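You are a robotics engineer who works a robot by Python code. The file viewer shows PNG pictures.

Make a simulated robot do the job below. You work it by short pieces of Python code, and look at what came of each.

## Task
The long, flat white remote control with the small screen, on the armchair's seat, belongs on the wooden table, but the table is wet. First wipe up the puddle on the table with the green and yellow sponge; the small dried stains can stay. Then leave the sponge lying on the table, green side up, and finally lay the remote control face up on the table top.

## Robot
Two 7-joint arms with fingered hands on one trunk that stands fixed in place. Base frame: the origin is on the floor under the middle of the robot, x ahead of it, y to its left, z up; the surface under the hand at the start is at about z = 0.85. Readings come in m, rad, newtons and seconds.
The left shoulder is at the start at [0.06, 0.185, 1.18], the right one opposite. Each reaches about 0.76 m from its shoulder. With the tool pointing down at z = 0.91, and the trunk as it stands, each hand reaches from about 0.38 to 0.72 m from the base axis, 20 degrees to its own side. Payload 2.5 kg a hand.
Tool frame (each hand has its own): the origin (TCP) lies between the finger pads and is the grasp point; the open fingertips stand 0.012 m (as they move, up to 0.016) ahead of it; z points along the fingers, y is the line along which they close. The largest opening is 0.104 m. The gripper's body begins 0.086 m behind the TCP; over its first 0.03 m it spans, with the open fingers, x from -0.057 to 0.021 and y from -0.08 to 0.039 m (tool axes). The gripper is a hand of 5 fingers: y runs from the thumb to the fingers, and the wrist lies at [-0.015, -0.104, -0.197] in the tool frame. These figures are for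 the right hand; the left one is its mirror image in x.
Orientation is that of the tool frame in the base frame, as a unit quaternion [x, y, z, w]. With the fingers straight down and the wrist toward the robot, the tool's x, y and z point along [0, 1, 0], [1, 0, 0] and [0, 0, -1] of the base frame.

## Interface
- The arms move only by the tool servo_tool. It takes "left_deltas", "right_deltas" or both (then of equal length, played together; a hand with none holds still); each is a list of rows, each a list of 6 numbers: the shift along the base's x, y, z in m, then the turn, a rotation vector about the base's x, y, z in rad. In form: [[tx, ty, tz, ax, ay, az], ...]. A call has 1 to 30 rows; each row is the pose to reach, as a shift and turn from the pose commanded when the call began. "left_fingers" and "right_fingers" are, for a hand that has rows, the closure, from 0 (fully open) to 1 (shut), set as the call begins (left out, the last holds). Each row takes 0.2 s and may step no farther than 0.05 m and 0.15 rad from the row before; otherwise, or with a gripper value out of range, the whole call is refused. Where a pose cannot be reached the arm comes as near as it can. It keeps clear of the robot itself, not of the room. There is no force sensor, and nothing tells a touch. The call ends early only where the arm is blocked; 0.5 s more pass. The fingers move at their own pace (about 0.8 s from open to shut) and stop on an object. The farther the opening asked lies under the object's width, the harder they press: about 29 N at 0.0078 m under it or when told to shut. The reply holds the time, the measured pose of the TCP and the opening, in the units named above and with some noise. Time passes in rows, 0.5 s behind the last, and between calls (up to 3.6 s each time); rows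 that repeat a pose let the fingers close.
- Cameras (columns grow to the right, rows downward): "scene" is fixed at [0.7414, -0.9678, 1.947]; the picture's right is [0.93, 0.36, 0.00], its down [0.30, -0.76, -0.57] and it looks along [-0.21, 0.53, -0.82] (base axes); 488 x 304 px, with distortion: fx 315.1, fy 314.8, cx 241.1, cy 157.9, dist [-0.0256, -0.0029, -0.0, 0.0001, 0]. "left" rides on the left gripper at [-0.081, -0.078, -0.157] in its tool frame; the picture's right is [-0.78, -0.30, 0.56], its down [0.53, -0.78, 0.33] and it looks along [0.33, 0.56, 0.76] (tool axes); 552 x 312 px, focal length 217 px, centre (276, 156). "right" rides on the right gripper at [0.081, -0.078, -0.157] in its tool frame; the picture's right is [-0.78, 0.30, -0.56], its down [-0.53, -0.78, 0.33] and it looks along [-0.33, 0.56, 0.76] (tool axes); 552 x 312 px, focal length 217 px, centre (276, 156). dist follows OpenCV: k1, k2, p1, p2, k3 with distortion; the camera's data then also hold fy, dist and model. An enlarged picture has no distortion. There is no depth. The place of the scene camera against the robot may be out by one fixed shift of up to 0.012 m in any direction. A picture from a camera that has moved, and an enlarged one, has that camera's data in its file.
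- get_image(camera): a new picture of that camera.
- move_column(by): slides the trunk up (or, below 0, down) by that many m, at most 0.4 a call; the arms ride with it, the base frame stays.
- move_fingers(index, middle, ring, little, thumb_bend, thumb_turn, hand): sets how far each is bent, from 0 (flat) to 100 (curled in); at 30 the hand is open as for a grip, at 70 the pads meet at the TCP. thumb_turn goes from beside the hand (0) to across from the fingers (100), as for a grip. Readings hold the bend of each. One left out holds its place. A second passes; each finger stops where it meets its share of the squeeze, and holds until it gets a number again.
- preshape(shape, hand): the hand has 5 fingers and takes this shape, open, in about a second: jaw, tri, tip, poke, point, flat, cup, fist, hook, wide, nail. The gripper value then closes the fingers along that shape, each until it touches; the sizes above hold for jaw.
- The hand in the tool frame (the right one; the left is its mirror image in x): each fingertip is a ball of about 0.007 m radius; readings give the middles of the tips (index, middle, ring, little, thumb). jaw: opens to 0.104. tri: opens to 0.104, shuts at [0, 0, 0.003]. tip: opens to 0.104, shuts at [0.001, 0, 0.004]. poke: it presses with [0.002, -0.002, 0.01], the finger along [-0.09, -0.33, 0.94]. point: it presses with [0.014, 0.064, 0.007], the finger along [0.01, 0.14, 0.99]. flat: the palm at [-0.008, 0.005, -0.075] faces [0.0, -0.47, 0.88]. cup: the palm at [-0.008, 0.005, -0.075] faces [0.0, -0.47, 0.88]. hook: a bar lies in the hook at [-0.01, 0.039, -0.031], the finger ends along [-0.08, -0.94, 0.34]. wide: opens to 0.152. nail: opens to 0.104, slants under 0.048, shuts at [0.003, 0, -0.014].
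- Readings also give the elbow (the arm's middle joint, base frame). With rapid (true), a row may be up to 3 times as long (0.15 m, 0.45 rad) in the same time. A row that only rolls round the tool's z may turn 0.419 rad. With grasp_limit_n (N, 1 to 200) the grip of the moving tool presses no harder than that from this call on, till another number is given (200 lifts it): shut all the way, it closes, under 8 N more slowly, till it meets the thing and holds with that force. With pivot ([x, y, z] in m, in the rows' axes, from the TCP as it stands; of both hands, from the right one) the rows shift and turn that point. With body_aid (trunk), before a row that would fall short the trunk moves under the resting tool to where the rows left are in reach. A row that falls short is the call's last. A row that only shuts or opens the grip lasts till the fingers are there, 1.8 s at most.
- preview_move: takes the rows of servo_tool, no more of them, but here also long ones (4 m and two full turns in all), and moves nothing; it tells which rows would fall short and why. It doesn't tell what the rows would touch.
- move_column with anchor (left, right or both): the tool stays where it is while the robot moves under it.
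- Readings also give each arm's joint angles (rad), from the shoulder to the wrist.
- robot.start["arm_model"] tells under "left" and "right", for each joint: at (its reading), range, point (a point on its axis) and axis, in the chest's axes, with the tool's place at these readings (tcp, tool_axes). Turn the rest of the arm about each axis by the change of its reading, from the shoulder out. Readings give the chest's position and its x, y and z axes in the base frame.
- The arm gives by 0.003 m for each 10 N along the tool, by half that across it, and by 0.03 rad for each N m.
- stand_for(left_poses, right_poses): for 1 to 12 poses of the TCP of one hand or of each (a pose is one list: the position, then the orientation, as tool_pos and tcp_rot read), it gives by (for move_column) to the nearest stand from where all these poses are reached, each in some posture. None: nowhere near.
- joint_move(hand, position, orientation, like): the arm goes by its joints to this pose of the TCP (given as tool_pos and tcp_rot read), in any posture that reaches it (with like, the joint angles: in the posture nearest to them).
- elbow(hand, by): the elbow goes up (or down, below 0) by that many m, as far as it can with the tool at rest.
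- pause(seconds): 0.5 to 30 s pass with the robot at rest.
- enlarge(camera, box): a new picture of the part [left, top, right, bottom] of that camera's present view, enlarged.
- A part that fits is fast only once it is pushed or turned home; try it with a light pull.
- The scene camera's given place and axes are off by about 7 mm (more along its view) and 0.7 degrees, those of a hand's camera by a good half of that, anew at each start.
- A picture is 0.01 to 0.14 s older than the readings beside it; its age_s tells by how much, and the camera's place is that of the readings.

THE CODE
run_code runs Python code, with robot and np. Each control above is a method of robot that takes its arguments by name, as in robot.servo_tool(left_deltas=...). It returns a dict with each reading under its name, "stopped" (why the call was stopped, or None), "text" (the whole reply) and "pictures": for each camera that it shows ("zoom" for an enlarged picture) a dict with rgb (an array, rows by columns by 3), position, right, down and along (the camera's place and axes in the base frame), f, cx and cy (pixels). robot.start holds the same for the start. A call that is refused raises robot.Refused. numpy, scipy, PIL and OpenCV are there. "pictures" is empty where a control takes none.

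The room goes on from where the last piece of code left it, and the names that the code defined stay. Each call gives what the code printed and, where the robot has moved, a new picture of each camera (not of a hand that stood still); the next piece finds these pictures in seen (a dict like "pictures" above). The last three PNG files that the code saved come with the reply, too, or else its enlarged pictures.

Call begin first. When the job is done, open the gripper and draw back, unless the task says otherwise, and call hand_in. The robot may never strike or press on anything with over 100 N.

Request:
begin()

```text
The code runs in /workdir/runs/start0.
t: 0.0
left_tool_pos: [0.4426, 0.2882, 1.0656]
left_tcp_rot: [0.707, 0.707, 0.0, 0.001]
left_opening: 0.1037
left_shape: jaw
left_bend: [30.0, 30.0, 30.0, 30.0, 30.0, 97.0]
left_fingertips: [[-0.0061, 0.0576, 0.0035], [0.0115, 0.0589, 0.0043], [0.0282, 0.0602, -0.0003], [0.0438, 0.0573, -0.0193], [0.0004, -0.0588, 0.0026]]
left_joint angles: [0.768, 0.948, -0.154, 2.023, 1.002, -1.824, 0.468]
left_elbow: [0.1847, 0.4031, 1.0779]
right_tool_pos: [0.5085, -0.1144, 1.1439]
right_tcp_rot: [0.707, 0.707, 0.0, 0.0]
right_opening: 0.1036
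right_shape: jaw
right_bend: [30.0, 30.0, 30.0, 30.0, 30.0, 97.0]
right_fingertips: [[0.0059, 0.0573, 0.0032], [-0.0115, 0.0593, 0.0044], [-0.0282, 0.0594, -0.0001], [-0.0437, 0.0572, -0.0198], [0.0007, -0.0594, 0.002]]
right_joint angles: [1.651, 0.602, -1.077, 1.677, -2.018, 1.751, -2.225]
right_elbow: [0.288, -0.3257, 1.207]
trunk travel left (down, up): [-0.575, 0.365]
chest position: [0.0003, -0.0004, 1.1801]
chest axes: [[1.0, 0.0, 0.0], [0.0, 1.0, 0.0], [0.0, 0.0, 1.0]]
at 0 s; pictures: scene, right, left
```

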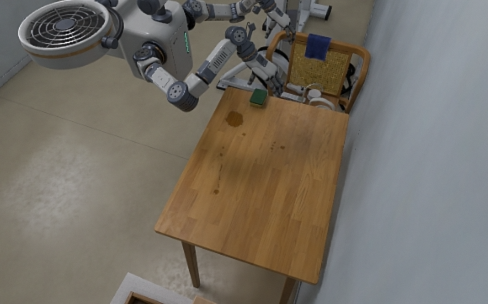

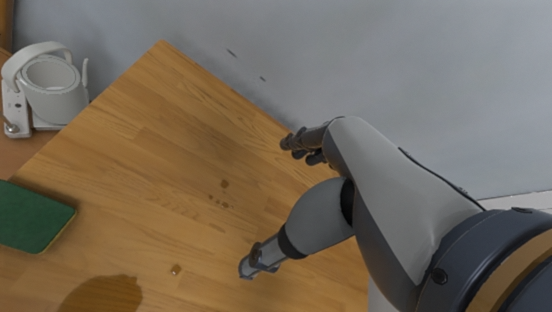

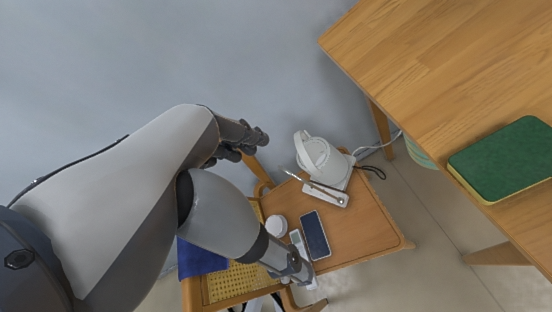

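```python
import json
s=robot.start
for k,v in s.items():
    if k not in('pictures','text'): print(k,v)
for c,p in s['pictures'].items():
    print(c,{k:(v if k!='rgb' else v.shape) for k,v in p.items()})
r=robot.enlarge(camera='scene',box=[200,60,320,160])
r=robot.enlarge(camera='left',box=[240,120,420,312])
r=robot.enlarge(camera='scene',box=[250,10,390,130])
print(r['text'])
```

```text
stopped None
t 0.0
left_tool_pos [0.4426, 0.2882, 1.0656]
left_tcp_rot [0.707, 0.707, 0.0, 0.001]
left_opening 0.1037
left_shape jaw
left_bend [30.0, 30.0, 30.0, 30.0, 30.0, 97.0]
left_fingertips [[-0.0061, 0.0576, 0.0035], [0.0115, 0.0589, 0.0043], [0.0282, 0.0602, -0.0003], [0.0438, 0.0573, -0.0193], [0.0004, -0.0588, 0.0026]]
left_joint angles [0.768, 0.948, -0.154, 2.023, 1.002, -1.824, 0.468]
left_elbow [0.1847, 0.4031, 1.0779]
right_tool_pos [0.5085, -0.1144, 1.1439]
right_tcp_rot [0.707, 0.707, 0.0, 0.0]
right_opening 0.1036
right_shape jaw
right_bend [30.0, 30.0, 30.0, 30.0, 30.0, 97.0]
right_fingertips [[0.0059, 0.0573, 0.0032], [-0.0115, 0.0593, 0.0044], [-0.0282, 0.0594, -0.0001], [-0.0437, 0.0572, -0.0198], [0.0007, -0.0594, 0.002]]
right_joint angles [1.651, 0.602, -1.077, 1.677, -2.018, 1.751, -2.225]
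right_elbow [0.288, -0.3257, 1.207]
trunk travel left (down, up) [-0.575, 0.365]
chest position [0.0003, -0.0004, 1.1801]
chest axes [[1.0, 0.0, 0.0], [0.0, 1.0, 0.0], [0.0, 0.0, 1.0]]
arm_model {'left': {'at': [0.76777, 0.94789, -0.15446, 2.02353, 1.00095, -1.82352, 0.46705], 'range': [[-1.15192, 2.96706], [-0.40143, 2.56563], [-2.56563, 2.56563], [0.03491, 2.51327], [-2.86234, 2.86234], [-2.00713, 2.00713], [-3.00197, 3.00197]], 'point': [[0.06, 0.1262, 0.0], [0.06, 0.185, 0.0], [0.0928, 0.2508, -0.034], [0.1854, 0.4025, -0.1014], [0.2446, 0.38, -0.0438], [0.34, 0.303, 0.0835], [0.3731, 0.303, 0.0395]], 'axis': [[0.0, -1.0, 0.0], [0.7194, 0.0, 0.6946], [-0.4052, -0.8122, 0.4197], [0.4468, -0.5764, -0.6842], [-0.54, 0.436, -0.7199], [-0.3596, -0.8929, -0.271], [-0.6018, -0.0001, 0.7987]], 'slides': [False, False, False, False, False, False, False], 'tcp': [0.4445, 0.288, -0.1138], 'tool_axes': [[0.0, 1.0, 0.0], [1.0, 0.0, -0.0001], [-0.0001, 0.0, -1.0]]}, 'right': {'at': [1.65108, 0.60301, -1.07634, 1.67656, -2.01725, 1.75057, -2.22477], 'range': [[-1.15192, 2.96706], [-0.40143, 2.56563], [-2.56563, 2.56563], [0.03491, 2.51327], [-2.86234, 2.86234], [-2.00713, 2.00713], [-3.00197, 3.00197]], 'point': [[0.06, -0.1262, 0.0], [0.06, -0.185, 0.0], [0.1265, -0.2309, 0.0053], [0.2909, -0.3236, 0.0281], [0.339, -0.2684, 0.0723], [0.4044, -0.1303, 0.1613], [0.4375, -0.1303, 0.1174]], 'axis': [[0.0, -1.0, 0.0], [0.0802, 0.0, -0.9968], [0.821, -0.5671, 0.066], [-0.3388, -0.3908, 0.8558], [0.3703, 0.7809, 0.5032], [-0.6339, 0.6083, -0.4776], [0.6019, 0.0003, -0.7985]], 'slides': [False, False, False, False, False, False, False], 'tcp': [0.5089, -0.1153, -0.0359], 'tool_axes': [[-0.0002, 1.0, 0.0001], [1.0, 0.0002, 0.0001], [0.0001, 0.0001, -1.0]]}}
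scene {'position': array([ 0.7414, -0.9678,  1.947 ]), 'right': array([0.932 , 0.3623, 0.    ]), 'down': array([ 0.2973, -0.7647, -0.5717]), 'along': array([-0.2071,  0.5328, -0.8205]), 'f': 315.1, 'cx': 241.1, 'cy': 157.9, 'fy': 314.8, 'dist': array([-0.0256, -0.0029, -0.    ,  0.0001,  0.    ]), 'model': 'radial', 'age_s': 0.114, 'rgb': (304, 488, 3)}
right {'position': array([ 0.4309, -0.0325,  1.3017]), 'right': array([ 0.2959, -0.7763,  0.5565]), 'down': array([-0.7776, -0.5341, -0.3315]), 'along': array([ 0.5547, -0.3347, -0.7618]), 'f': 216.6, 'cx': 276.0, 'cy': 156.0, 'age_s': 0.033, 'rgb': (312, 552, 3)}
left {'position': array([0.3659, 0.2053, 1.223 ]), 'right': array([-0.2953, -0.775 , -0.5586]), 'down': array([-0.7763,  0.5355, -0.3325]), 'along': array([ 0.5568,  0.3355, -0.7598]), 'f': 216.6, 'cx': 276.0, 'cy': 156.0, 'age_s': 0.042, 'rgb': (312, 552, 3)}
2.53 times; it has an f, cx and cy of its own
at 0 s; pictures: 002_zoom.png, 003_zoom.png, 004_zoom.png
```

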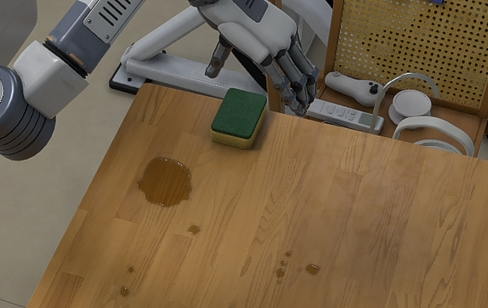

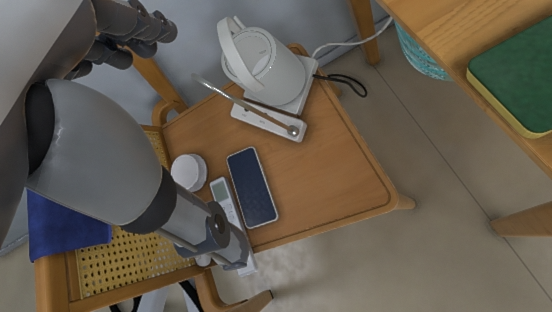

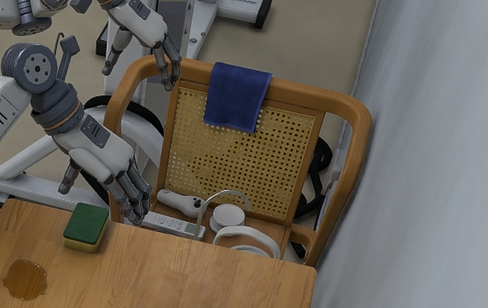

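```python
import cv2
from PIL import Image
from scipy.spatial.transform import Rotation as Rot
np.set_printoptions(precision=4,suppress=True)
def ray(p,u,v):
    fx=p['f'];fy=p.get('fy',fx)
    if 'dist' in p and p['dist'] is not None:
        K=np.array([[fx,0,p['cx']],[0,fy,p['cy']],[0,0,1.]])
        x,y=cv2.undistortPoints(np.array([[[u,v]]],float),K,np.array(p['dist'],float))[0,0]
    else: x,y=(u-p['cx'])/fx,(v-p['cy'])/fy
    d=np.array(p['along'])+x*np.array(p['right'])+y*np.array(p['down'])
    return np.array(p['position']),d/np.linalg.norm(d)
def onz(p,u,v,z):
    o,d=ray(p,u,v);return o+d*(z-o[2])/d[2]
def proj(p,X):
    X=np.array(X)-p['position'];z=X@p['along'];x=X@p['right']/z;y=X@p['down']/z
    if 'dist' in p and p['dist'] is not None:
        r2=x*x+y*y;k=1+p['dist'][0]*r2+p['dist'][1]*r2*r2;x*=k;y*=k
    return np.array([p['cx']+p['f']*x,p['cy']+p.get('fy',p['f'])*y])
def tri(*obs):
    A=np.zeros((3,3));b=np.zeros(3);rs=[]
    for p,u,v in obs:
        o,d=ray(p,u,v);M=np.eye(3)-np.outer(d,d);A+=M;b+=M@o;rs.append((o,M))
    X=np.linalg.solve(A,b)
    return X,[float(np.linalg.norm(M@(X-o))) for o,M in rs]
def save(p,name,k=2):
    im=Image.fromarray(p['rgb']);im.resize((im.width*k,im.height*k),Image.LANCZOS).save(name)
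def zoom(cam,box,name=None,k=2):
    r=robot.enlarge(camera=cam,box=box);p=r['pictures']['zoom']
    if name: save(p,name,k)
    return p
S0=robot.start['pictures']
zs=zoom('scene',[210,80,290,140],'a.png')
zr=zoom('right',[0,160,270,312],'b.png')
zl=zoom('left',[380,100,552,220],'c.png')
for z in(zs,zr,zl):print(z['rgb'].shape,z['f'],z['cx'],z['cy'])
```

```text
(308, 488, 3) 1612.1 198.3 399.8
(312, 552, 3) 442.9 564.3 -6.9
(312, 552, 3) 563.3 -165.6 145.6
at 0 s; pictures: a.png, b.png, c.png
```

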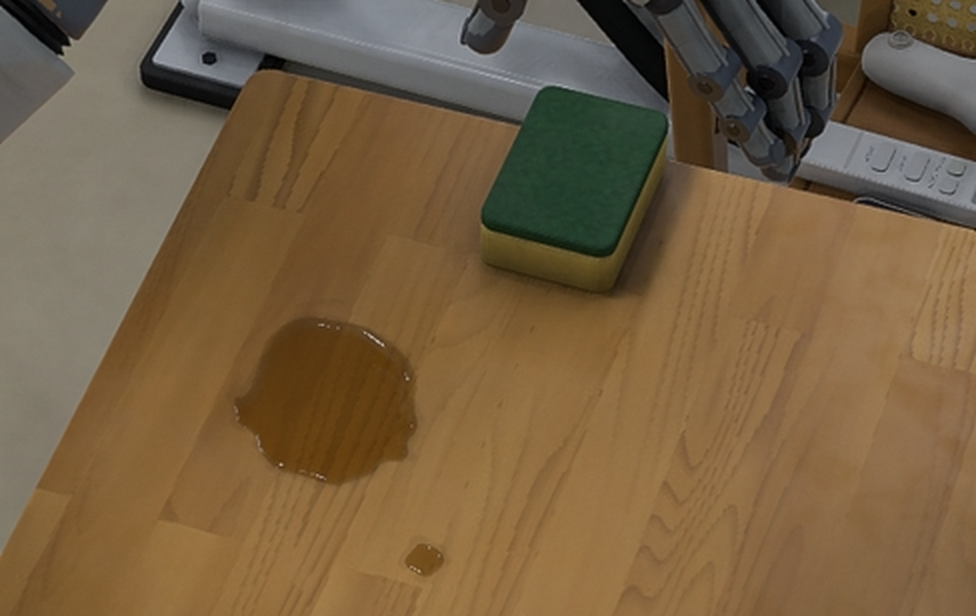

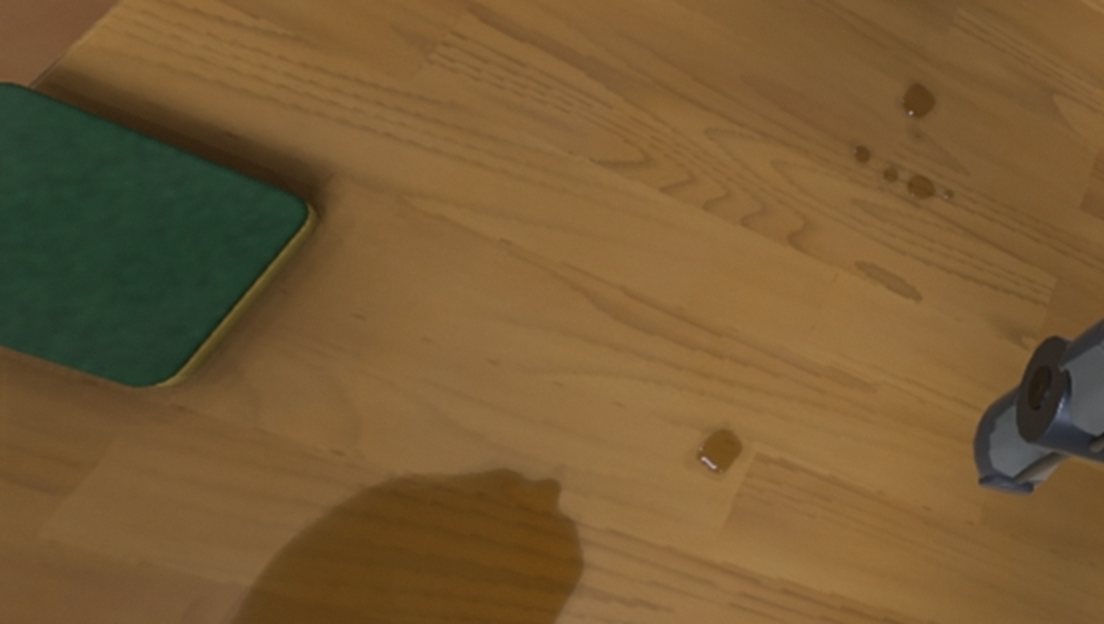

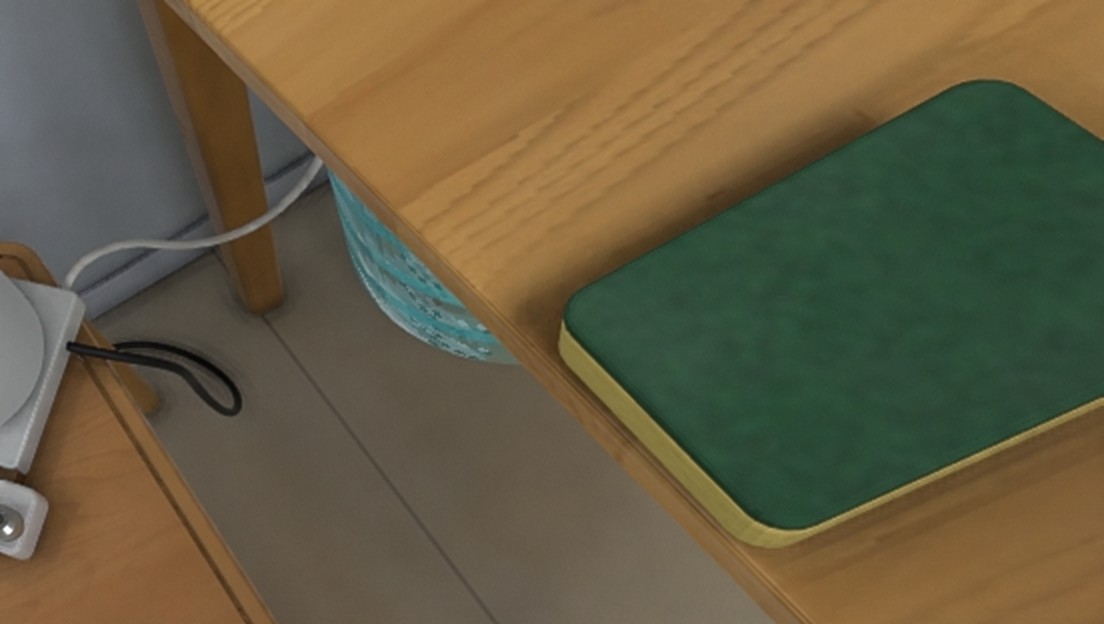

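```python
print('drop',tri((zs,212,279),(zr,360,225.5)))
print('pud tip',tri((zs,203,229),(zr,278,241)))
print('sp corner near-right',tri((zs,306,128),(zr,156,104),(zl,494,36)))
print('sp corner near-left',tri((zs,239,110),(zr,76,195)))
print('sp far right',tri((zs,335,57),(zl,280,152)))
print('sp far left',tri((zs,272,42),(zl,392,268)))
print('table corner far',tri((S0['scene'],349.5,114),(S0['right'],162,39),(S0['left'],318,41)))
for z in (0.85,):
  for n,(u,v) in dict(c1=(229,87),c2=(349.5,114),c3=(318,284),c4=(154,231)).items(): print(n,onz(S0['scene'],u,v,z))
  for (u,v) in [(235,410),(320,318),(415,380),(410,450),(335,484),(275,465)]: print(onz(zs,u/2,v/2,z))
```

```text
drop (array([ 0.432 , -0.1306,  0.8504]), [0.0029289281444611825, 0.0029289281444612814])
pud tip (array([ 0.4034, -0.0789,  0.8491]), [0.002778287452165696, 0.0027782874521657362])
sp corner near-right (array([0.4563, 0.0392, 0.8873]), [0.00239910638429073, 0.003833468449295976, 0.0020429616966257625])
sp corner near-left (array([0.3926, 0.0431, 0.8802]), [0.0036540304678250924, 0.0036540304678250126])
sp far right (array([0.4524, 0.1303, 0.8902]), [0.000283279535156972, 0.0002832795351569146])
sp far left (array([0.3894, 0.1293, 0.8887]), [0.00036830581566127055, 0.0003683058156612029])
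table corner far (array([0.8475, 0.1531, 0.8584]), [0.0027068327714245884, 0.0022049321207071406, 0.0006104173917045947])
c1 [0.2497 0.1288 0.85  ]
c2 [0.8496 0.1654 0.85  ]
c3 [ 0.8891 -0.6404  0.85  ]
c4 [ 0.2855 -0.6755  0.85  ]
[ 0.3184 -0.0816  0.85  ]
[ 0.333  -0.0151  0.85  ]
[ 0.3878 -0.0351  0.85  ]
[ 0.4009 -0.0751  0.85  ]
[ 0.3769 -0.1058  0.85  ]
[ 0.3478 -0.1052  0.85  ]
at 0 s; pictures: none, as the robot has not moved
```

```python
R0=Rot.from_matrix(np.array([[0,1,0],[1,0,0],[0,0,-1.]]).T)
def Rz(d): return Rot.from_euler('z',d,degrees=True)
def Rx(d): return Rot.from_euler('x',d,degrees=True)
def Ry(d): return Rot.from_euler('y',d,degrees=True)
last=dict(robot.start)
cmd={h:[np.array(last[h+'_tool_pos']),R0] for h in('left','right')}
def sync(h):
    cmd[h]=[np.array(last[h+'_tool_pos']),Rot.from_quat(last[h+'_tcp_rot'])]
def upd(r):
    global last
    last=r;return r
def rep(h,r=None):
    r=r or last
    p=np.array(r[h+'_tool_pos']);R=Rot.from_quat(r[h+'_tcp_rot'])
    print(h,'t',r['t'],'pos',p,'err',(p-cmd[h][0])*1000,'rerr',np.degrees((R*cmd[h][1].inv()).as_rotvec()).round(1),'open',r[h+'_opening'],'stopped',r['stopped'],'q',r[h+'_joint angles'],'elb',r[h+'_elbow'],'chest',r['chest position'][2])
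def mkrows(h,wps,step=0.03,rstep=0.1):
    p0,Rr0=cmd[h];p,R=p0,Rr0;rows=[]
    for w in wps:
        q=np.array(w[0],float) if w[0] is not None else p
        Q=w[1] if len(w)>1 and w[1] is not None else R
        rv=(Q*R.inv()).as_rotvec()
        n=max(1,int(np.ceil(max(np.linalg.norm(q-p)/step,np.linalg.norm(rv)/rstep)-1e-9)))
        for i in range(1,n+1):
            rows.append((p+(q-p)*i/n,Rot.from_rotvec(rv*i/n)*R))
        p,R=q,Q
    return rows
def todelta(h,rows):
    p0,Rr0=cmd[h]
    return [[float(x) for x in np.r_[p-p0,(R*Rr0.inv()).as_rotvec()]] for p,R in rows]
def go(h,wps,step=0.03,rstep=0.1,fingers=None,quiet=False,**kw):
    rows=mkrows(h,wps,step,rstep)
    while rows:
        part,rows=rows[:30],rows[30:]
        a={h+'_deltas':todelta(h,part)}
        if fingers is not None:a[h+'_fingers']=fingers
        r=upd(robot.servo_tool(**a,**kw))
        cmd[h]=[part[-1][0],part[-1][1]]
        e=np.linalg.norm(np.array(r[h+'_tool_pos'])-cmd[h][0])
        if r['stopped'] or e>0.012:
            print('!!',r['text']);rep(h);sync(h);return False
    if not quiet: rep(h)
    return True
def prev(h,wps):
    rows=mkrows(h,wps,10,10)
    r=robot.preview_move(**{h+'_deltas':todelta(h,rows)});print(r['text']);return r
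prev('right',[([0.423,0.095,0.98],R0),([0.423,0.095,0.875],R0),([0.423,0.095,0.92],R0),([0.42,-0.06,0.92],R0),([0.42,-0.06,0.875],R0),([0.36,-0.06,0.875],R0),([0.33,-0.06,0.875],R0),([0.31,-0.06,0.875],R0)])
for yaw in (0,30,60,90):
    q=list((Rz(yaw)*R0).as_quat())
    print(yaw,robot.stand_for(right_poses=[[0.31,-0.06,0.875]+q,[0.36,0.02,0.875]+q,[0.36,-0.14,0.875]+q,[0.42,-0.06,0.875]+q])['text'])
```

```text
every row is in reach
right fingertips at the last pose, as now bent (base frame): [[0.368, -0.055, 0.872], [0.369, -0.072, 0.871], [0.369, -0.089, 0.875], [0.367, -0.104, 0.894], [0.251, -0.061, 0.873]]
0 by: 0.0
30 by: 0.0
60 by: 0.0
90 by: 0.0
at 0 s; pictures: scene
```

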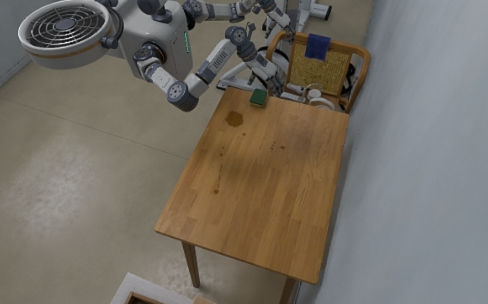

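```python
zl0=zoom('left',[240,120,420,312])
go('left',[([0.40,0.40,1.10],R0)])
go('right',[([0.44,0.03,1.04],R0)])
```

```text
left t 1.4 pos [0.4008 0.4    1.1034] err [0.8 0.  3.4] rerr [-0.2 -0.2  0. ] open 0.1037 stopped None q [0.485, 1.222, 0.278, 1.848, 1.264, -1.759, 0.173] elb [0.1181, 0.442, 1.1098] chest 1.1788
right t 3.3 pos [0.439  0.0288 1.0404] err [-1.  -1.2  0.4] rerr [0. 0. 0.] open 0.1036 stopped None q [1.524, 0.274, -1.332, 1.888, -2.206, 1.778, -1.679] elb [0.3267, -0.2391, 1.1799] chest 1.1865
at 3 s; pictures: scene, right, left, 014_zoom.png
```

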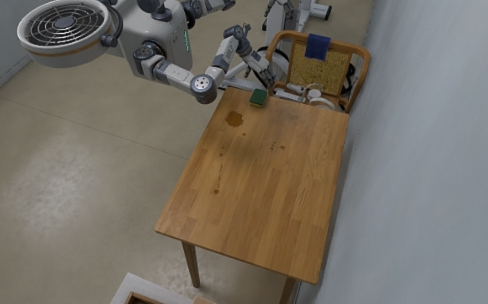

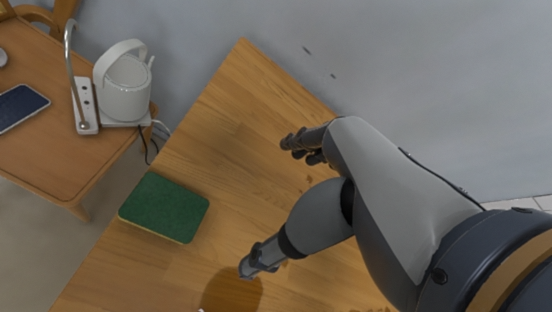

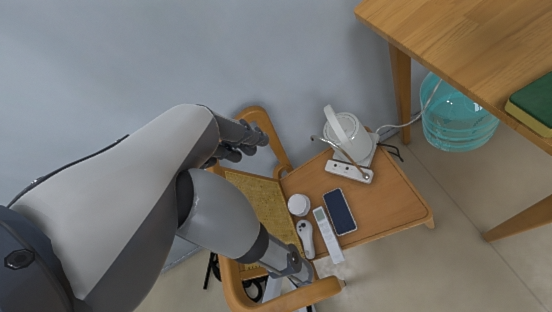

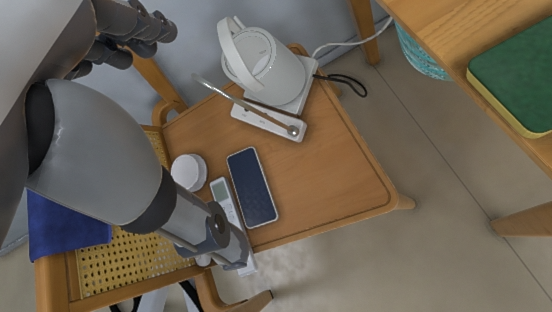

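```python
zr1=zoom('right',[90,155,250,255],'a.png')
zl1=zoom('left',[260,175,400,285],'b.png')
L1=seen['left'];Rr1=seen['right']
```

```text
at 3 s; pictures: a.png, b.png
```

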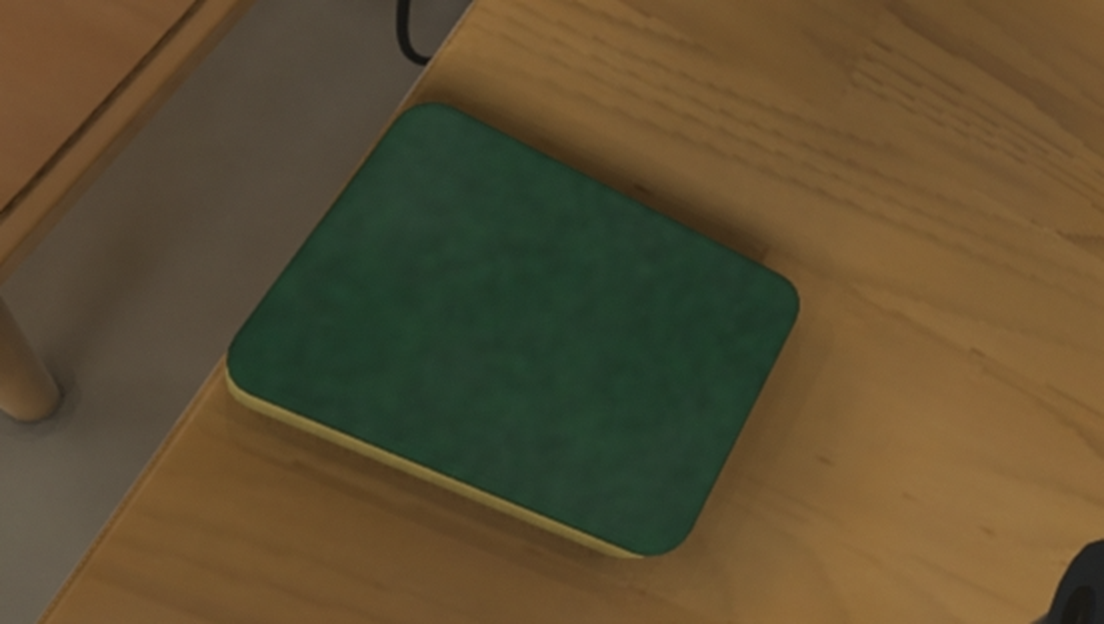

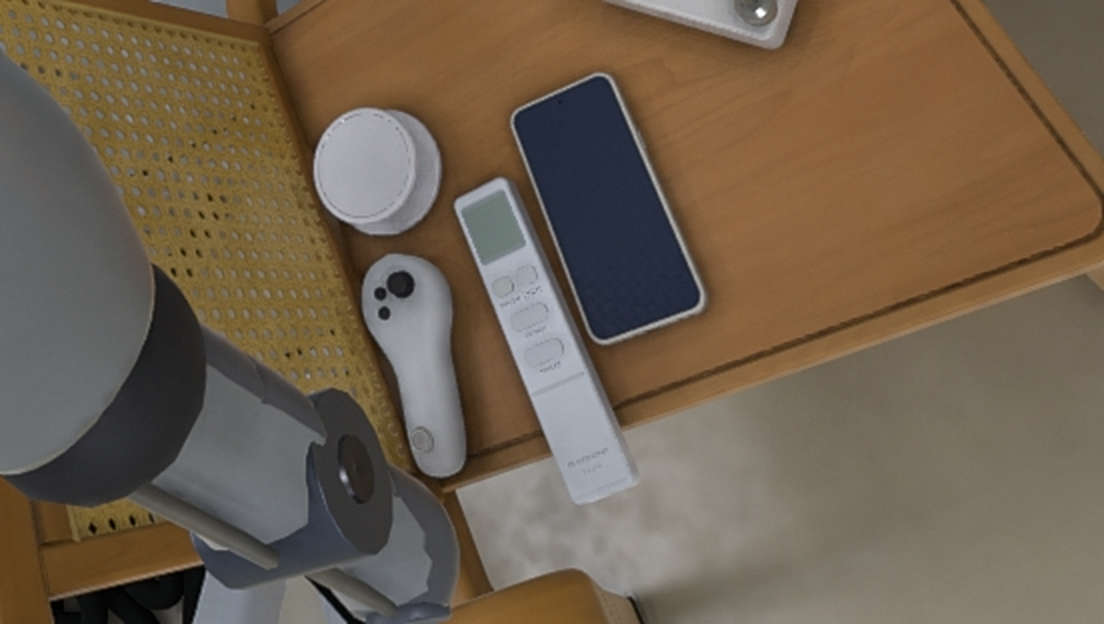

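```python
for z in (0.88,0.885,0.89):
    C=np.array([onz(zr1,u/2,v/2,z) for u,v in [(420,88),(810,285),(675,570),(215,375)]]);print(z,C,C.mean(0),np.linalg.norm(C-np.roll(C,1,0),axis=1))
print(tri((zr1,405,142.5),(zr,160,105)), tri((zr1,337.5,285),(zr,76,197)))
print('phone',tri((zl1,302,34),(zl0,254,146)),tri((zl1,254,55),(zl0,226,156)),tri((zl1,355,155),(zl0,280,220)),tri((zl1,299,175),(zl0,249,230)))
print('remote',tri((zl1,227,101),(zl0,209,183)),tri((zl1,251,89),(zl0,223,177)))
print('seat corner',tri((L1,433,213),(S0['left'],406,240)))
```

```text
0.88 [[0.4564 0.1367 0.88  ]
 [0.4584 0.0435 0.88  ]
 [0.3929 0.0411 0.88  ]
 [0.392  0.1345 0.88  ]] [0.4249 0.0889 0.88  ] [0.0644 0.0932 0.0656 0.0935]
0.885 [[0.4549 0.1363 0.885 ]
 [0.4569 0.0446 0.885 ]
 [0.3924 0.0422 0.885 ]
 [0.3915 0.1342 0.885 ]] [0.4239 0.0893 0.885 ] [0.0634 0.0917 0.0645 0.092 ]
0.89 [[0.4534 0.1359 0.89  ]
 [0.4554 0.0457 0.89  ]
 [0.3919 0.0433 0.89  ]
 [0.3911 0.1338 0.89  ]] [0.4229 0.0897 0.89  ] [0.0623 0.0902 0.0635 0.0905]
(array([0.4589, 0.0427, 0.8772]), [0.00044155016260577696, 0.0004415501626056044]) (array([0.394 , 0.0423, 0.8828]), [0.001527185449316615, 0.001527185449316731])
phone (array([0.6196, 0.4698, 0.4521]), [0.0024278900566808603, 0.0024278900566809085]) (array([0.627 , 0.5422, 0.4567]), [0.0005558907617576953, 0.00055589076175779]) (array([0.4577, 0.4836, 0.4475]), [0.0012580778795722644, 0.0012580778795721424]) (array([0.4645, 0.559 , 0.4455]), [0.0012583277364126577, 0.0012583277364125625])
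remote (array([0.5836, 0.5996, 0.4735]), [0.0002736097588130889, 0.0002736097588131384]) (array([0.583 , 0.5626, 0.4693]), [0.0005667812092135624, 0.0005667812092136544])
seat corner (array([0.4183, 0.2576, 0.4019]), [0.00026968353973026504, 0.00026968353973022357])
at 3 s; pictures: none, as the robot has not moved
```

```python
RS=Rz(1)*R0
go('right',[([0.424,0.094,0.98],RS),([0.424,0.094,0.915],RS)],step=0.025)
z=zoom('scene',[210,60,310,130],'a.png')
```

```text
right t 5.1 pos [0.424  0.092  0.9156] err [ 0.  -2.   0.6] rerr [-0.1  0.1 -0. ] open 0.1037 stopped None q [1.395, 0.07, -1.644, 1.728, -2.402, 1.576, -1.473] elb [0.3275, -0.1841, 1.1308] chest 1.1803
at 5 s; pictures: scene, right, a.png
```

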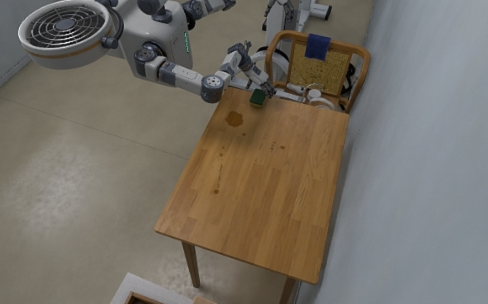

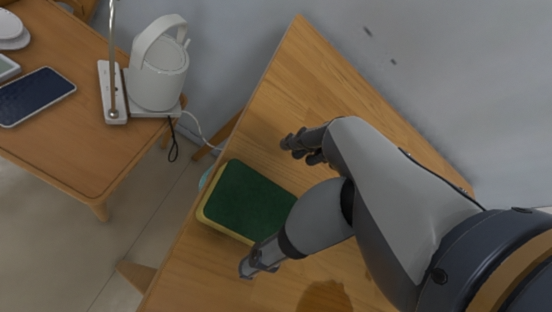

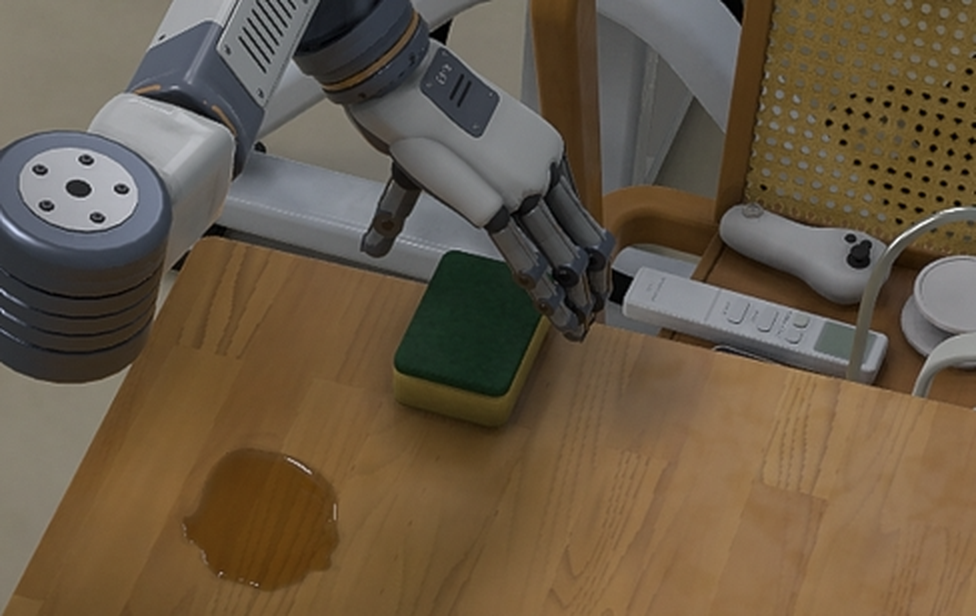

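```python
zs2=z
R2=seen['right']
for u,v in [(232,156),(201,214)]: print(onz(R2,u,v,0.883))
print(tri((R2,232,156),(zr1,210,44)),tri((R2,201,214),(zr1,107.5,187.5)))
go('right',[([0.424,0.094,0.871],RS)],step=0.012)
go('right',[([0.424,0.094,0.871],RS)]*6,fingers=1.0,grasp_limit_n=14)
print(last['text'])
z=zoom('scene',[220,60,300,115],'a.png')
```

```text
[0.4534 0.1382 0.883 ]
[0.3906 0.1375 0.883 ]
(array([0.4575, 0.1369, 0.8759]), [7.596750658731733e-05, 7.596750658747807e-05]) (array([0.393 , 0.1352, 0.872 ]), [0.00024162853063000212, 0.00024162853062993607])
right t 6.3 pos [0.4251 0.0918 0.8708] err [ 1.1 -2.2 -0.2] rerr [-0.1  0.1 -0. ] open 0.1037 stopped None q [1.321, 0.059, -1.728, 1.67, -2.485, 1.497, -1.436] elb [0.3215, -0.1807, 1.1085] chest 1.1803
right t 9.2 pos [0.425  0.0918 0.8712] err [ 1.  -2.2  0.2] rerr [-0.1  0.1 -0. ] open 0.0453 stopped None q [1.321, 0.059, -1.728, 1.672, -2.484, 1.497, -1.436] elb [0.3215, -0.1807, 1.1085] chest 1.1803
t: 9.2
left_tool_pos: [0.4011, 0.3997, 1.103]
left_tcp_rot: [0.707, 0.707, 0.0, 0.001]
left_opening: 0.1037
left_shape: jaw
left_bend: [30.0, 30.0, 30.0, 30.0, 30.0, 97.0]
left_fingertips: [[-0.0061, 0.0576, 0.0035], [0.0115, 0.0589, 0.0043], [0.0282, 0.0602, -0.0003], [0.0438, 0.0573, -0.0193], [0.0004, -0.0588, 0.0026]]
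left_joint angles: [0.48, 1.218, 0.278, 1.852, 1.26, -1.758, 0.173]
left_elbow: [0.119, 0.4377, 1.112]
right_tool_pos: [0.425, 0.0918, 0.8712]
right_tcp_rot: [0.701, 0.713, -0.001, 0.0]
right_opening: 0.0453
right_shape: jaw
right_bend: [59.0, 60.0, 61.0, 65.0, 47.0, 99.0]
right_fingertips: [[0.0054, 0.0214, 0.0041], [-0.0115, 0.0196, 0.0044], [-0.0279, 0.0193, -0.0005], [-0.0438, 0.0159, -0.0115], [0.0011, -0.0434, 0.0028]]
right_joint angles: [1.321, 0.059, -1.728, 1.672, -2.484, 1.497, -1.436]
right_elbow: [0.3215, -0.1807, 1.1085]
right joints allow a turn about the tool's z of: [1.047, -1.222]
trunk travel left (down, up): [-0.575, 0.365]
chest position: [-0.0009, -0.0004, 1.1803]
chest axes: [[1.0, 0.0, 0.0], [0.0, 1.0, 0.0], [0.0, 0.0, 1.0]]
at 10 s; pictures: scene, right, a.png
```

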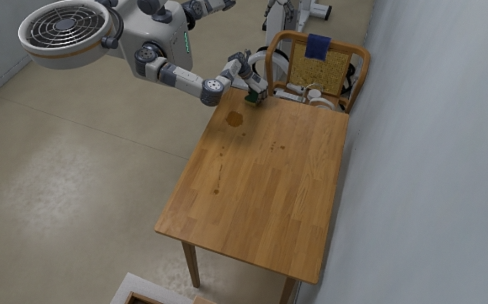

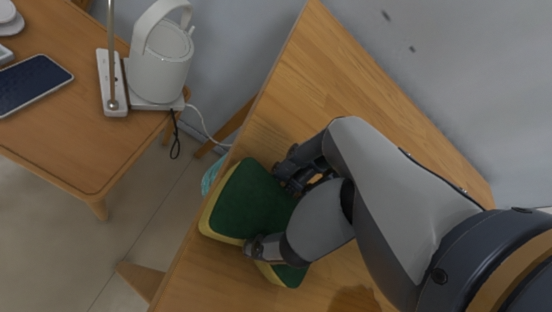

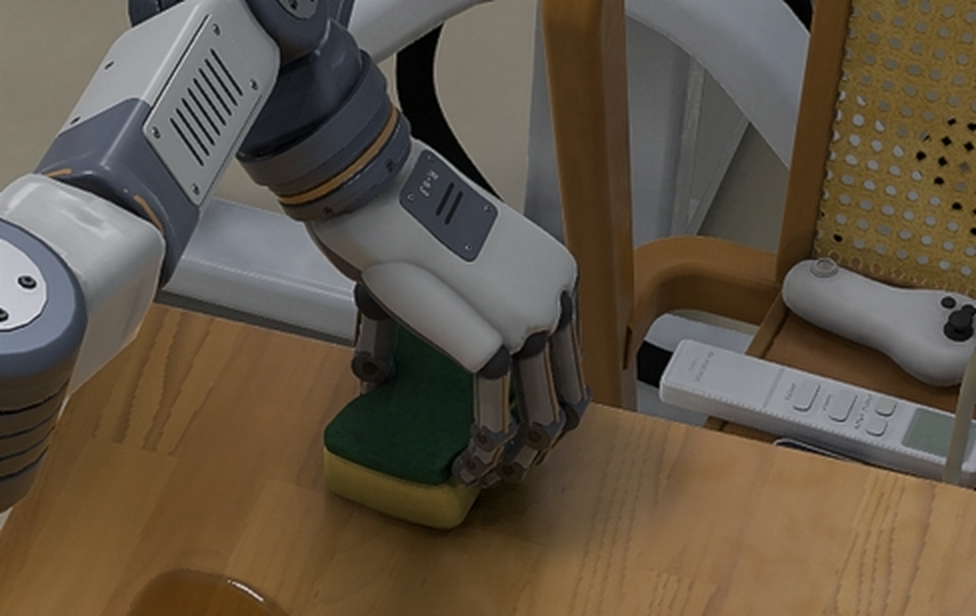

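```python
go('right',[([0.424,0.094,0.871],RS)]*4,fingers=1.0,grasp_limit_n=9)
print(last['right_fingertips'])
go('right',[([0.424,0.094,0.90],RS),([0.424,0.05,0.91],RS)],step=0.012)
print(last['right_fingertips'])
z=zoom('scene',[220,70,290,120],'a.png')
z=zoom('right',[160,130,380,312],'b.png')
```

```text
right t 12.4 pos [0.4242 0.0924 0.8727] err [ 0.2 -1.6  1.7] rerr [-0.1  0.2  0.1] open 0.0057 stopped None q [1.323, 0.059, -1.726, 1.674, -2.48, 1.497, -1.438] elb [0.3231, -0.1816, 1.1108] chest 1.1803
[[0.0072, 0.0019, 0.0042], [-0.0119, 0.0014, 0.0042], [-0.0284, 0.0013, 0.0024], [-0.0426, 0.0018, -0.0119], [0.0033, -0.0347, 0.0028]]
right t 14.1 pos [0.4243 0.0498 0.9101] err [ 0.3 -0.2  0.1] rerr [-0.1  0.1  0.1] open 0.0068 stopped None q [1.407, 0.229, -1.679, 1.869, -2.412, 1.541, -1.461] elb [0.3234, -0.2283, 1.1344] chest 1.1803
[[0.0072, 0.0019, 0.0042], [-0.0119, 0.0014, 0.0042], [-0.0284, 0.0013, 0.0024], [-0.0426, 0.0018, -0.0119], [0.0033, -0.0347, 0.0028]]
at 14 s; pictures: scene, right, a.png, b.png
```

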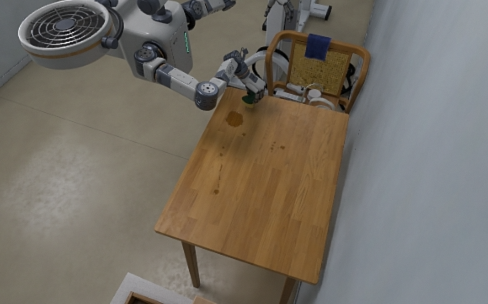

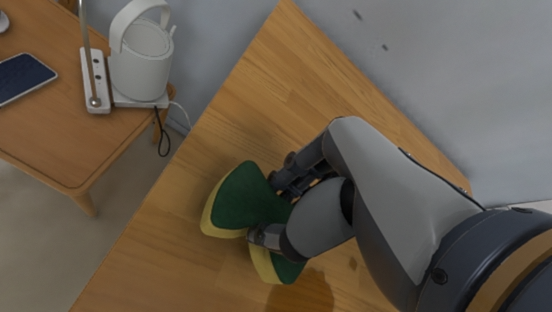

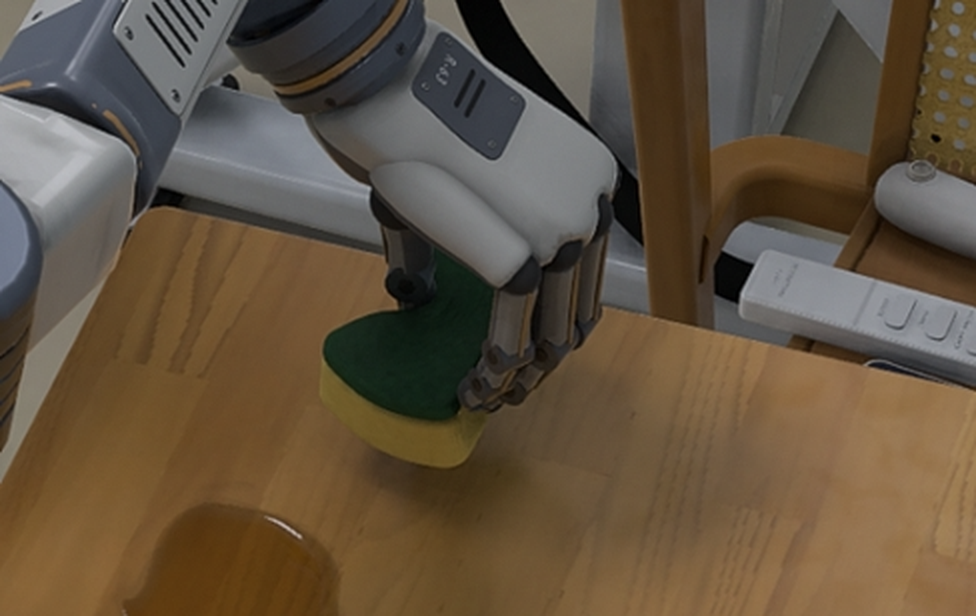

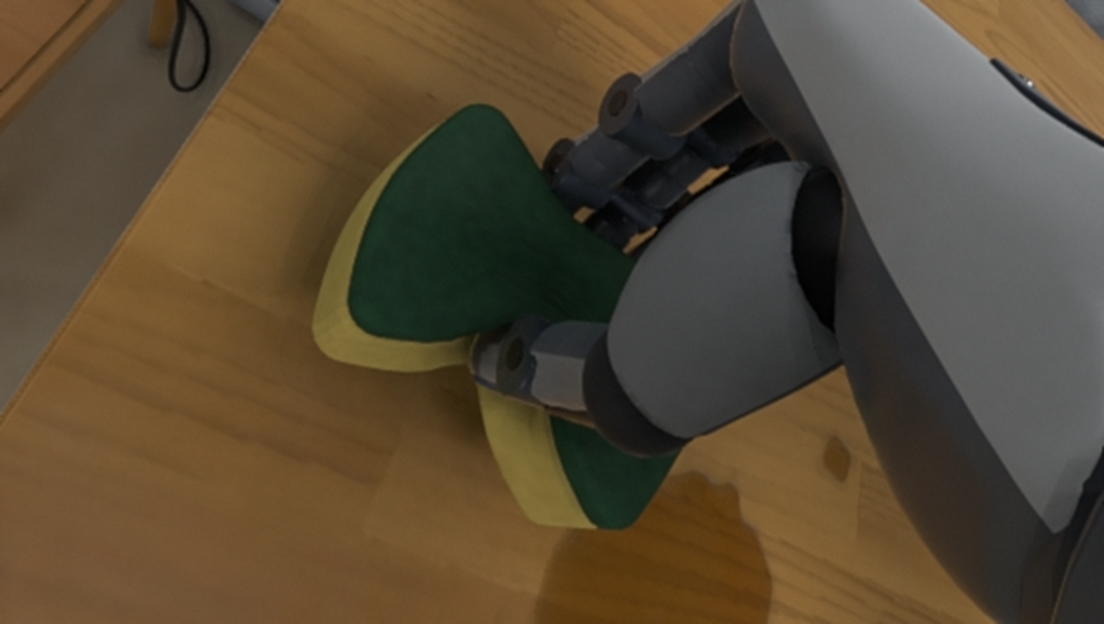

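```python
go('right',[([0.44,0.07,0.90],RS),([0.44,0.07,0.874],RS)],step=0.012)
for f in (0.7,0.5,0.3,0.1):
    go('right',[([0.44,0.07,0.874],RS)]*2,fingers=f,quiet=True)
    print(f,last['right_opening'],last['right_fingertips'])
go('right',[([0.44,0.07,0.874],RS)]*2,fingers=0.0)
z=zoom('scene',[220,70,290,120],'a.png')
z=zoom('right',[160,130,380,312],'b.png')
```

```text
right t 15.6 pos [0.4411 0.0685 0.8764] err [ 1.1 -1.5  2.4] rerr [ 0.  -0.2 -0. ] open 0.0068 stopped None q [1.328, 0.147, -1.71, 1.698, -2.484, 1.461, -1.489] elb [0.3209, -0.2054, 1.1154] chest 1.1806
0.7 0.0348 [[0.0062, 0.0274, 0.0044], [-0.0107, 0.026, 0.0041], [-0.0277, 0.0254, 0.0012], [-0.0425, 0.0233, -0.0122], [0.0019, -0.0224, 0.0032]]
0.5 0.0481 [[0.0061, 0.0305, 0.0036], [-0.0105, 0.0319, 0.0029], [-0.028, 0.0311, 0.0], [-0.0433, 0.0312, -0.0126], [0.0012, -0.0294, 0.0032]]
0.3 0.0753 [[0.0061, 0.0436, 0.0049], [-0.0105, 0.0444, 0.004], [-0.0272, 0.0436, 0.0], [-0.0433, 0.0448, -0.0128], [0.0, -0.0448, 0.0023]]
0.1 0.0936 [[0.0061, 0.0544, 0.0037], [-0.0112, 0.0528, 0.0038], [-0.0273, 0.0536, 0.0], [-0.0427, 0.0525, -0.0165], [-0.0003, -0.0546, 0.0035]]
right t 26.7 pos [0.4406 0.0688 0.8751] err [ 0.6 -1.2  1.1] rerr [ 0.  0. -0.] open 0.0977 stopped None q [1.328, 0.147, -1.712, 1.698, -2.485, 1.459, -1.487] elb [0.32, -0.2032, 1.1114] chest 1.1805
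at 29 s; pictures: scene, right, a.png, b.png
```

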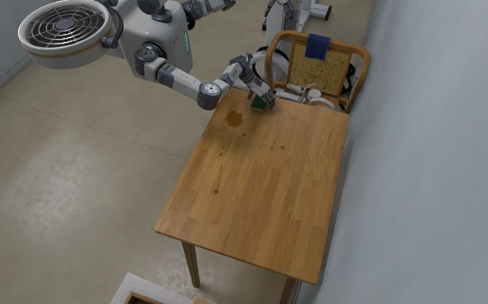

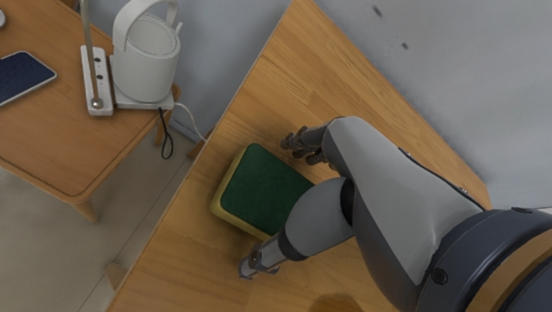

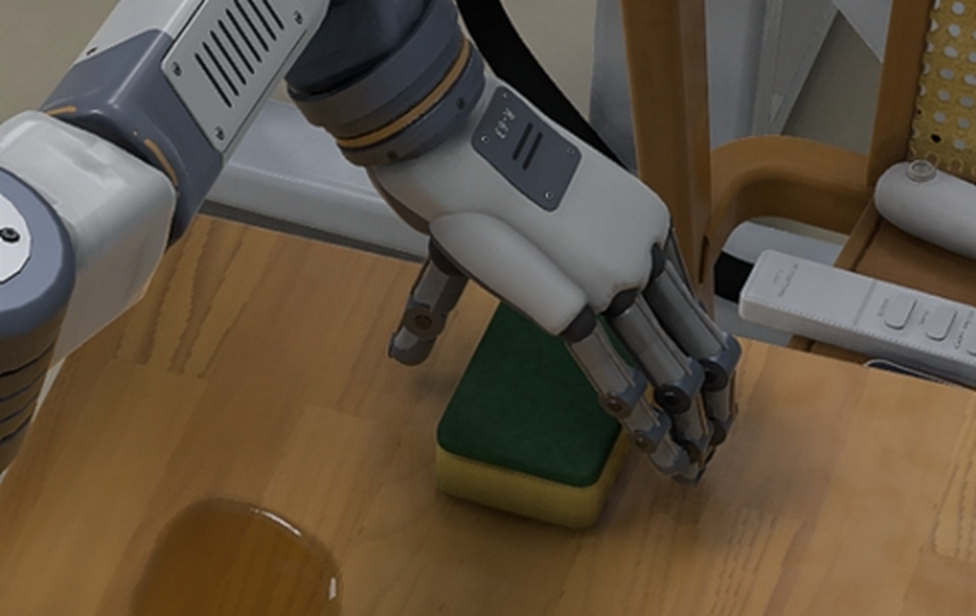

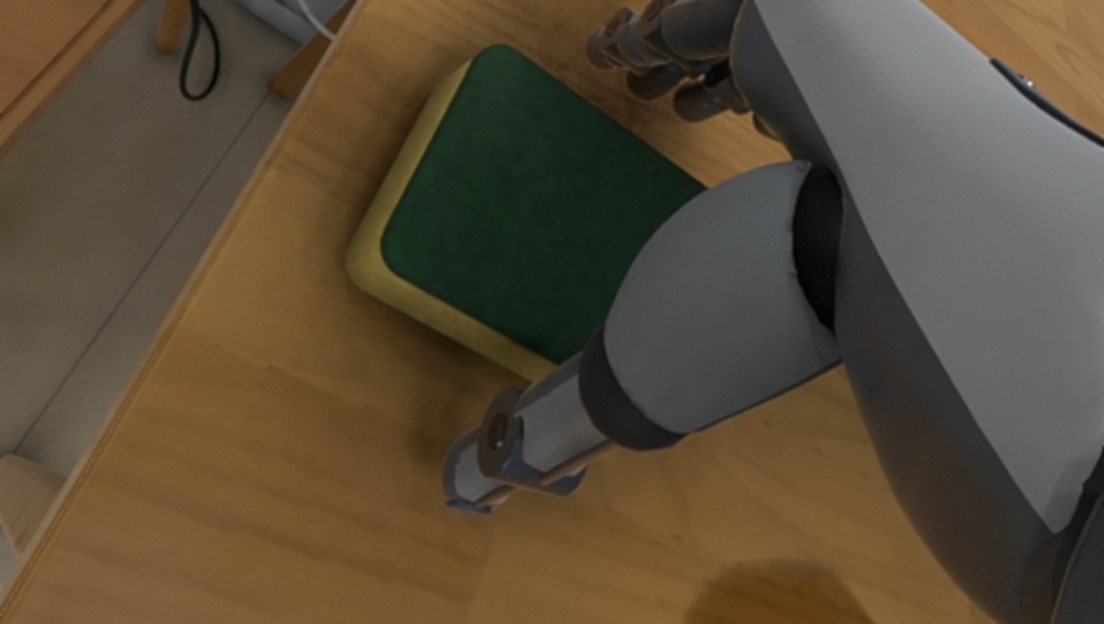

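```python
for u,v in [(490,32),(372,262)]: print(onz(z,u/2,v/2,0.881))
go('right',[([0.441,0.072,0.870],RS)],step=0.012)
go('right',[([0.441,0.072,0.870],RS)]*4,fingers=0.54,grasp_limit_n=200)
print(last['right_fingertips'])
go('right',[([0.441,0.072,0.90],RS)],step=0.012)
print(last['right_fingertips'])
z=zoom('scene',[220,70,290,120],'a.png')
z=zoom('right',[160,130,380,312],'b.png')
```

```text
[0.4713 0.1118 0.881 ]
[0.4058 0.1118 0.881 ]
right t 31.3 pos [0.4413 0.072  0.8707] err [0.3 0.  0.7] rerr [ 0.  0. -0.] open 0.0977 stopped None q [1.321, 0.136, -1.717, 1.681, -2.491, 1.45, -1.487] elb [0.3222, -0.2026, 1.1101] chest 1.1805
right t 33.6 pos [0.4414 0.072  0.8708] err [0.4 0.  0.8] rerr [ 0.  0. -0.] open 0.0356 stopped None q [1.321, 0.136, -1.717, 1.681, -2.492, 1.45, -1.487] elb [0.3222, -0.2026, 1.1101] chest 1.1805
[[0.006, 0.0239, 0.0028], [-0.0115, 0.0242, 0.0034], [-0.0281, 0.0239, 0.0015], [-0.0435, 0.0232, -0.0117], [0.002, -0.0201, 0.0022]]
right t 35.1 pos [0.4413 0.0715 0.9008] err [ 0.3 -0.5  0.8] rerr [ 0.1 -0.1 -0. ] open 0.0377 stopped None q [1.377, 0.145, -1.674, 1.724, -2.429, 1.501, -1.504] elb [0.3253, -0.2052, 1.1245] chest 1.1805
[[0.0057, 0.0247, 0.0033], [-0.011, 0.0229, 0.004], [-0.0282, 0.0201, -0.0002], [-0.0432, 0.0202, -0.0119], [0.001, -0.0331, 0.0039]]
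at 35 s; pictures: scene, right, a.png, b.png
```

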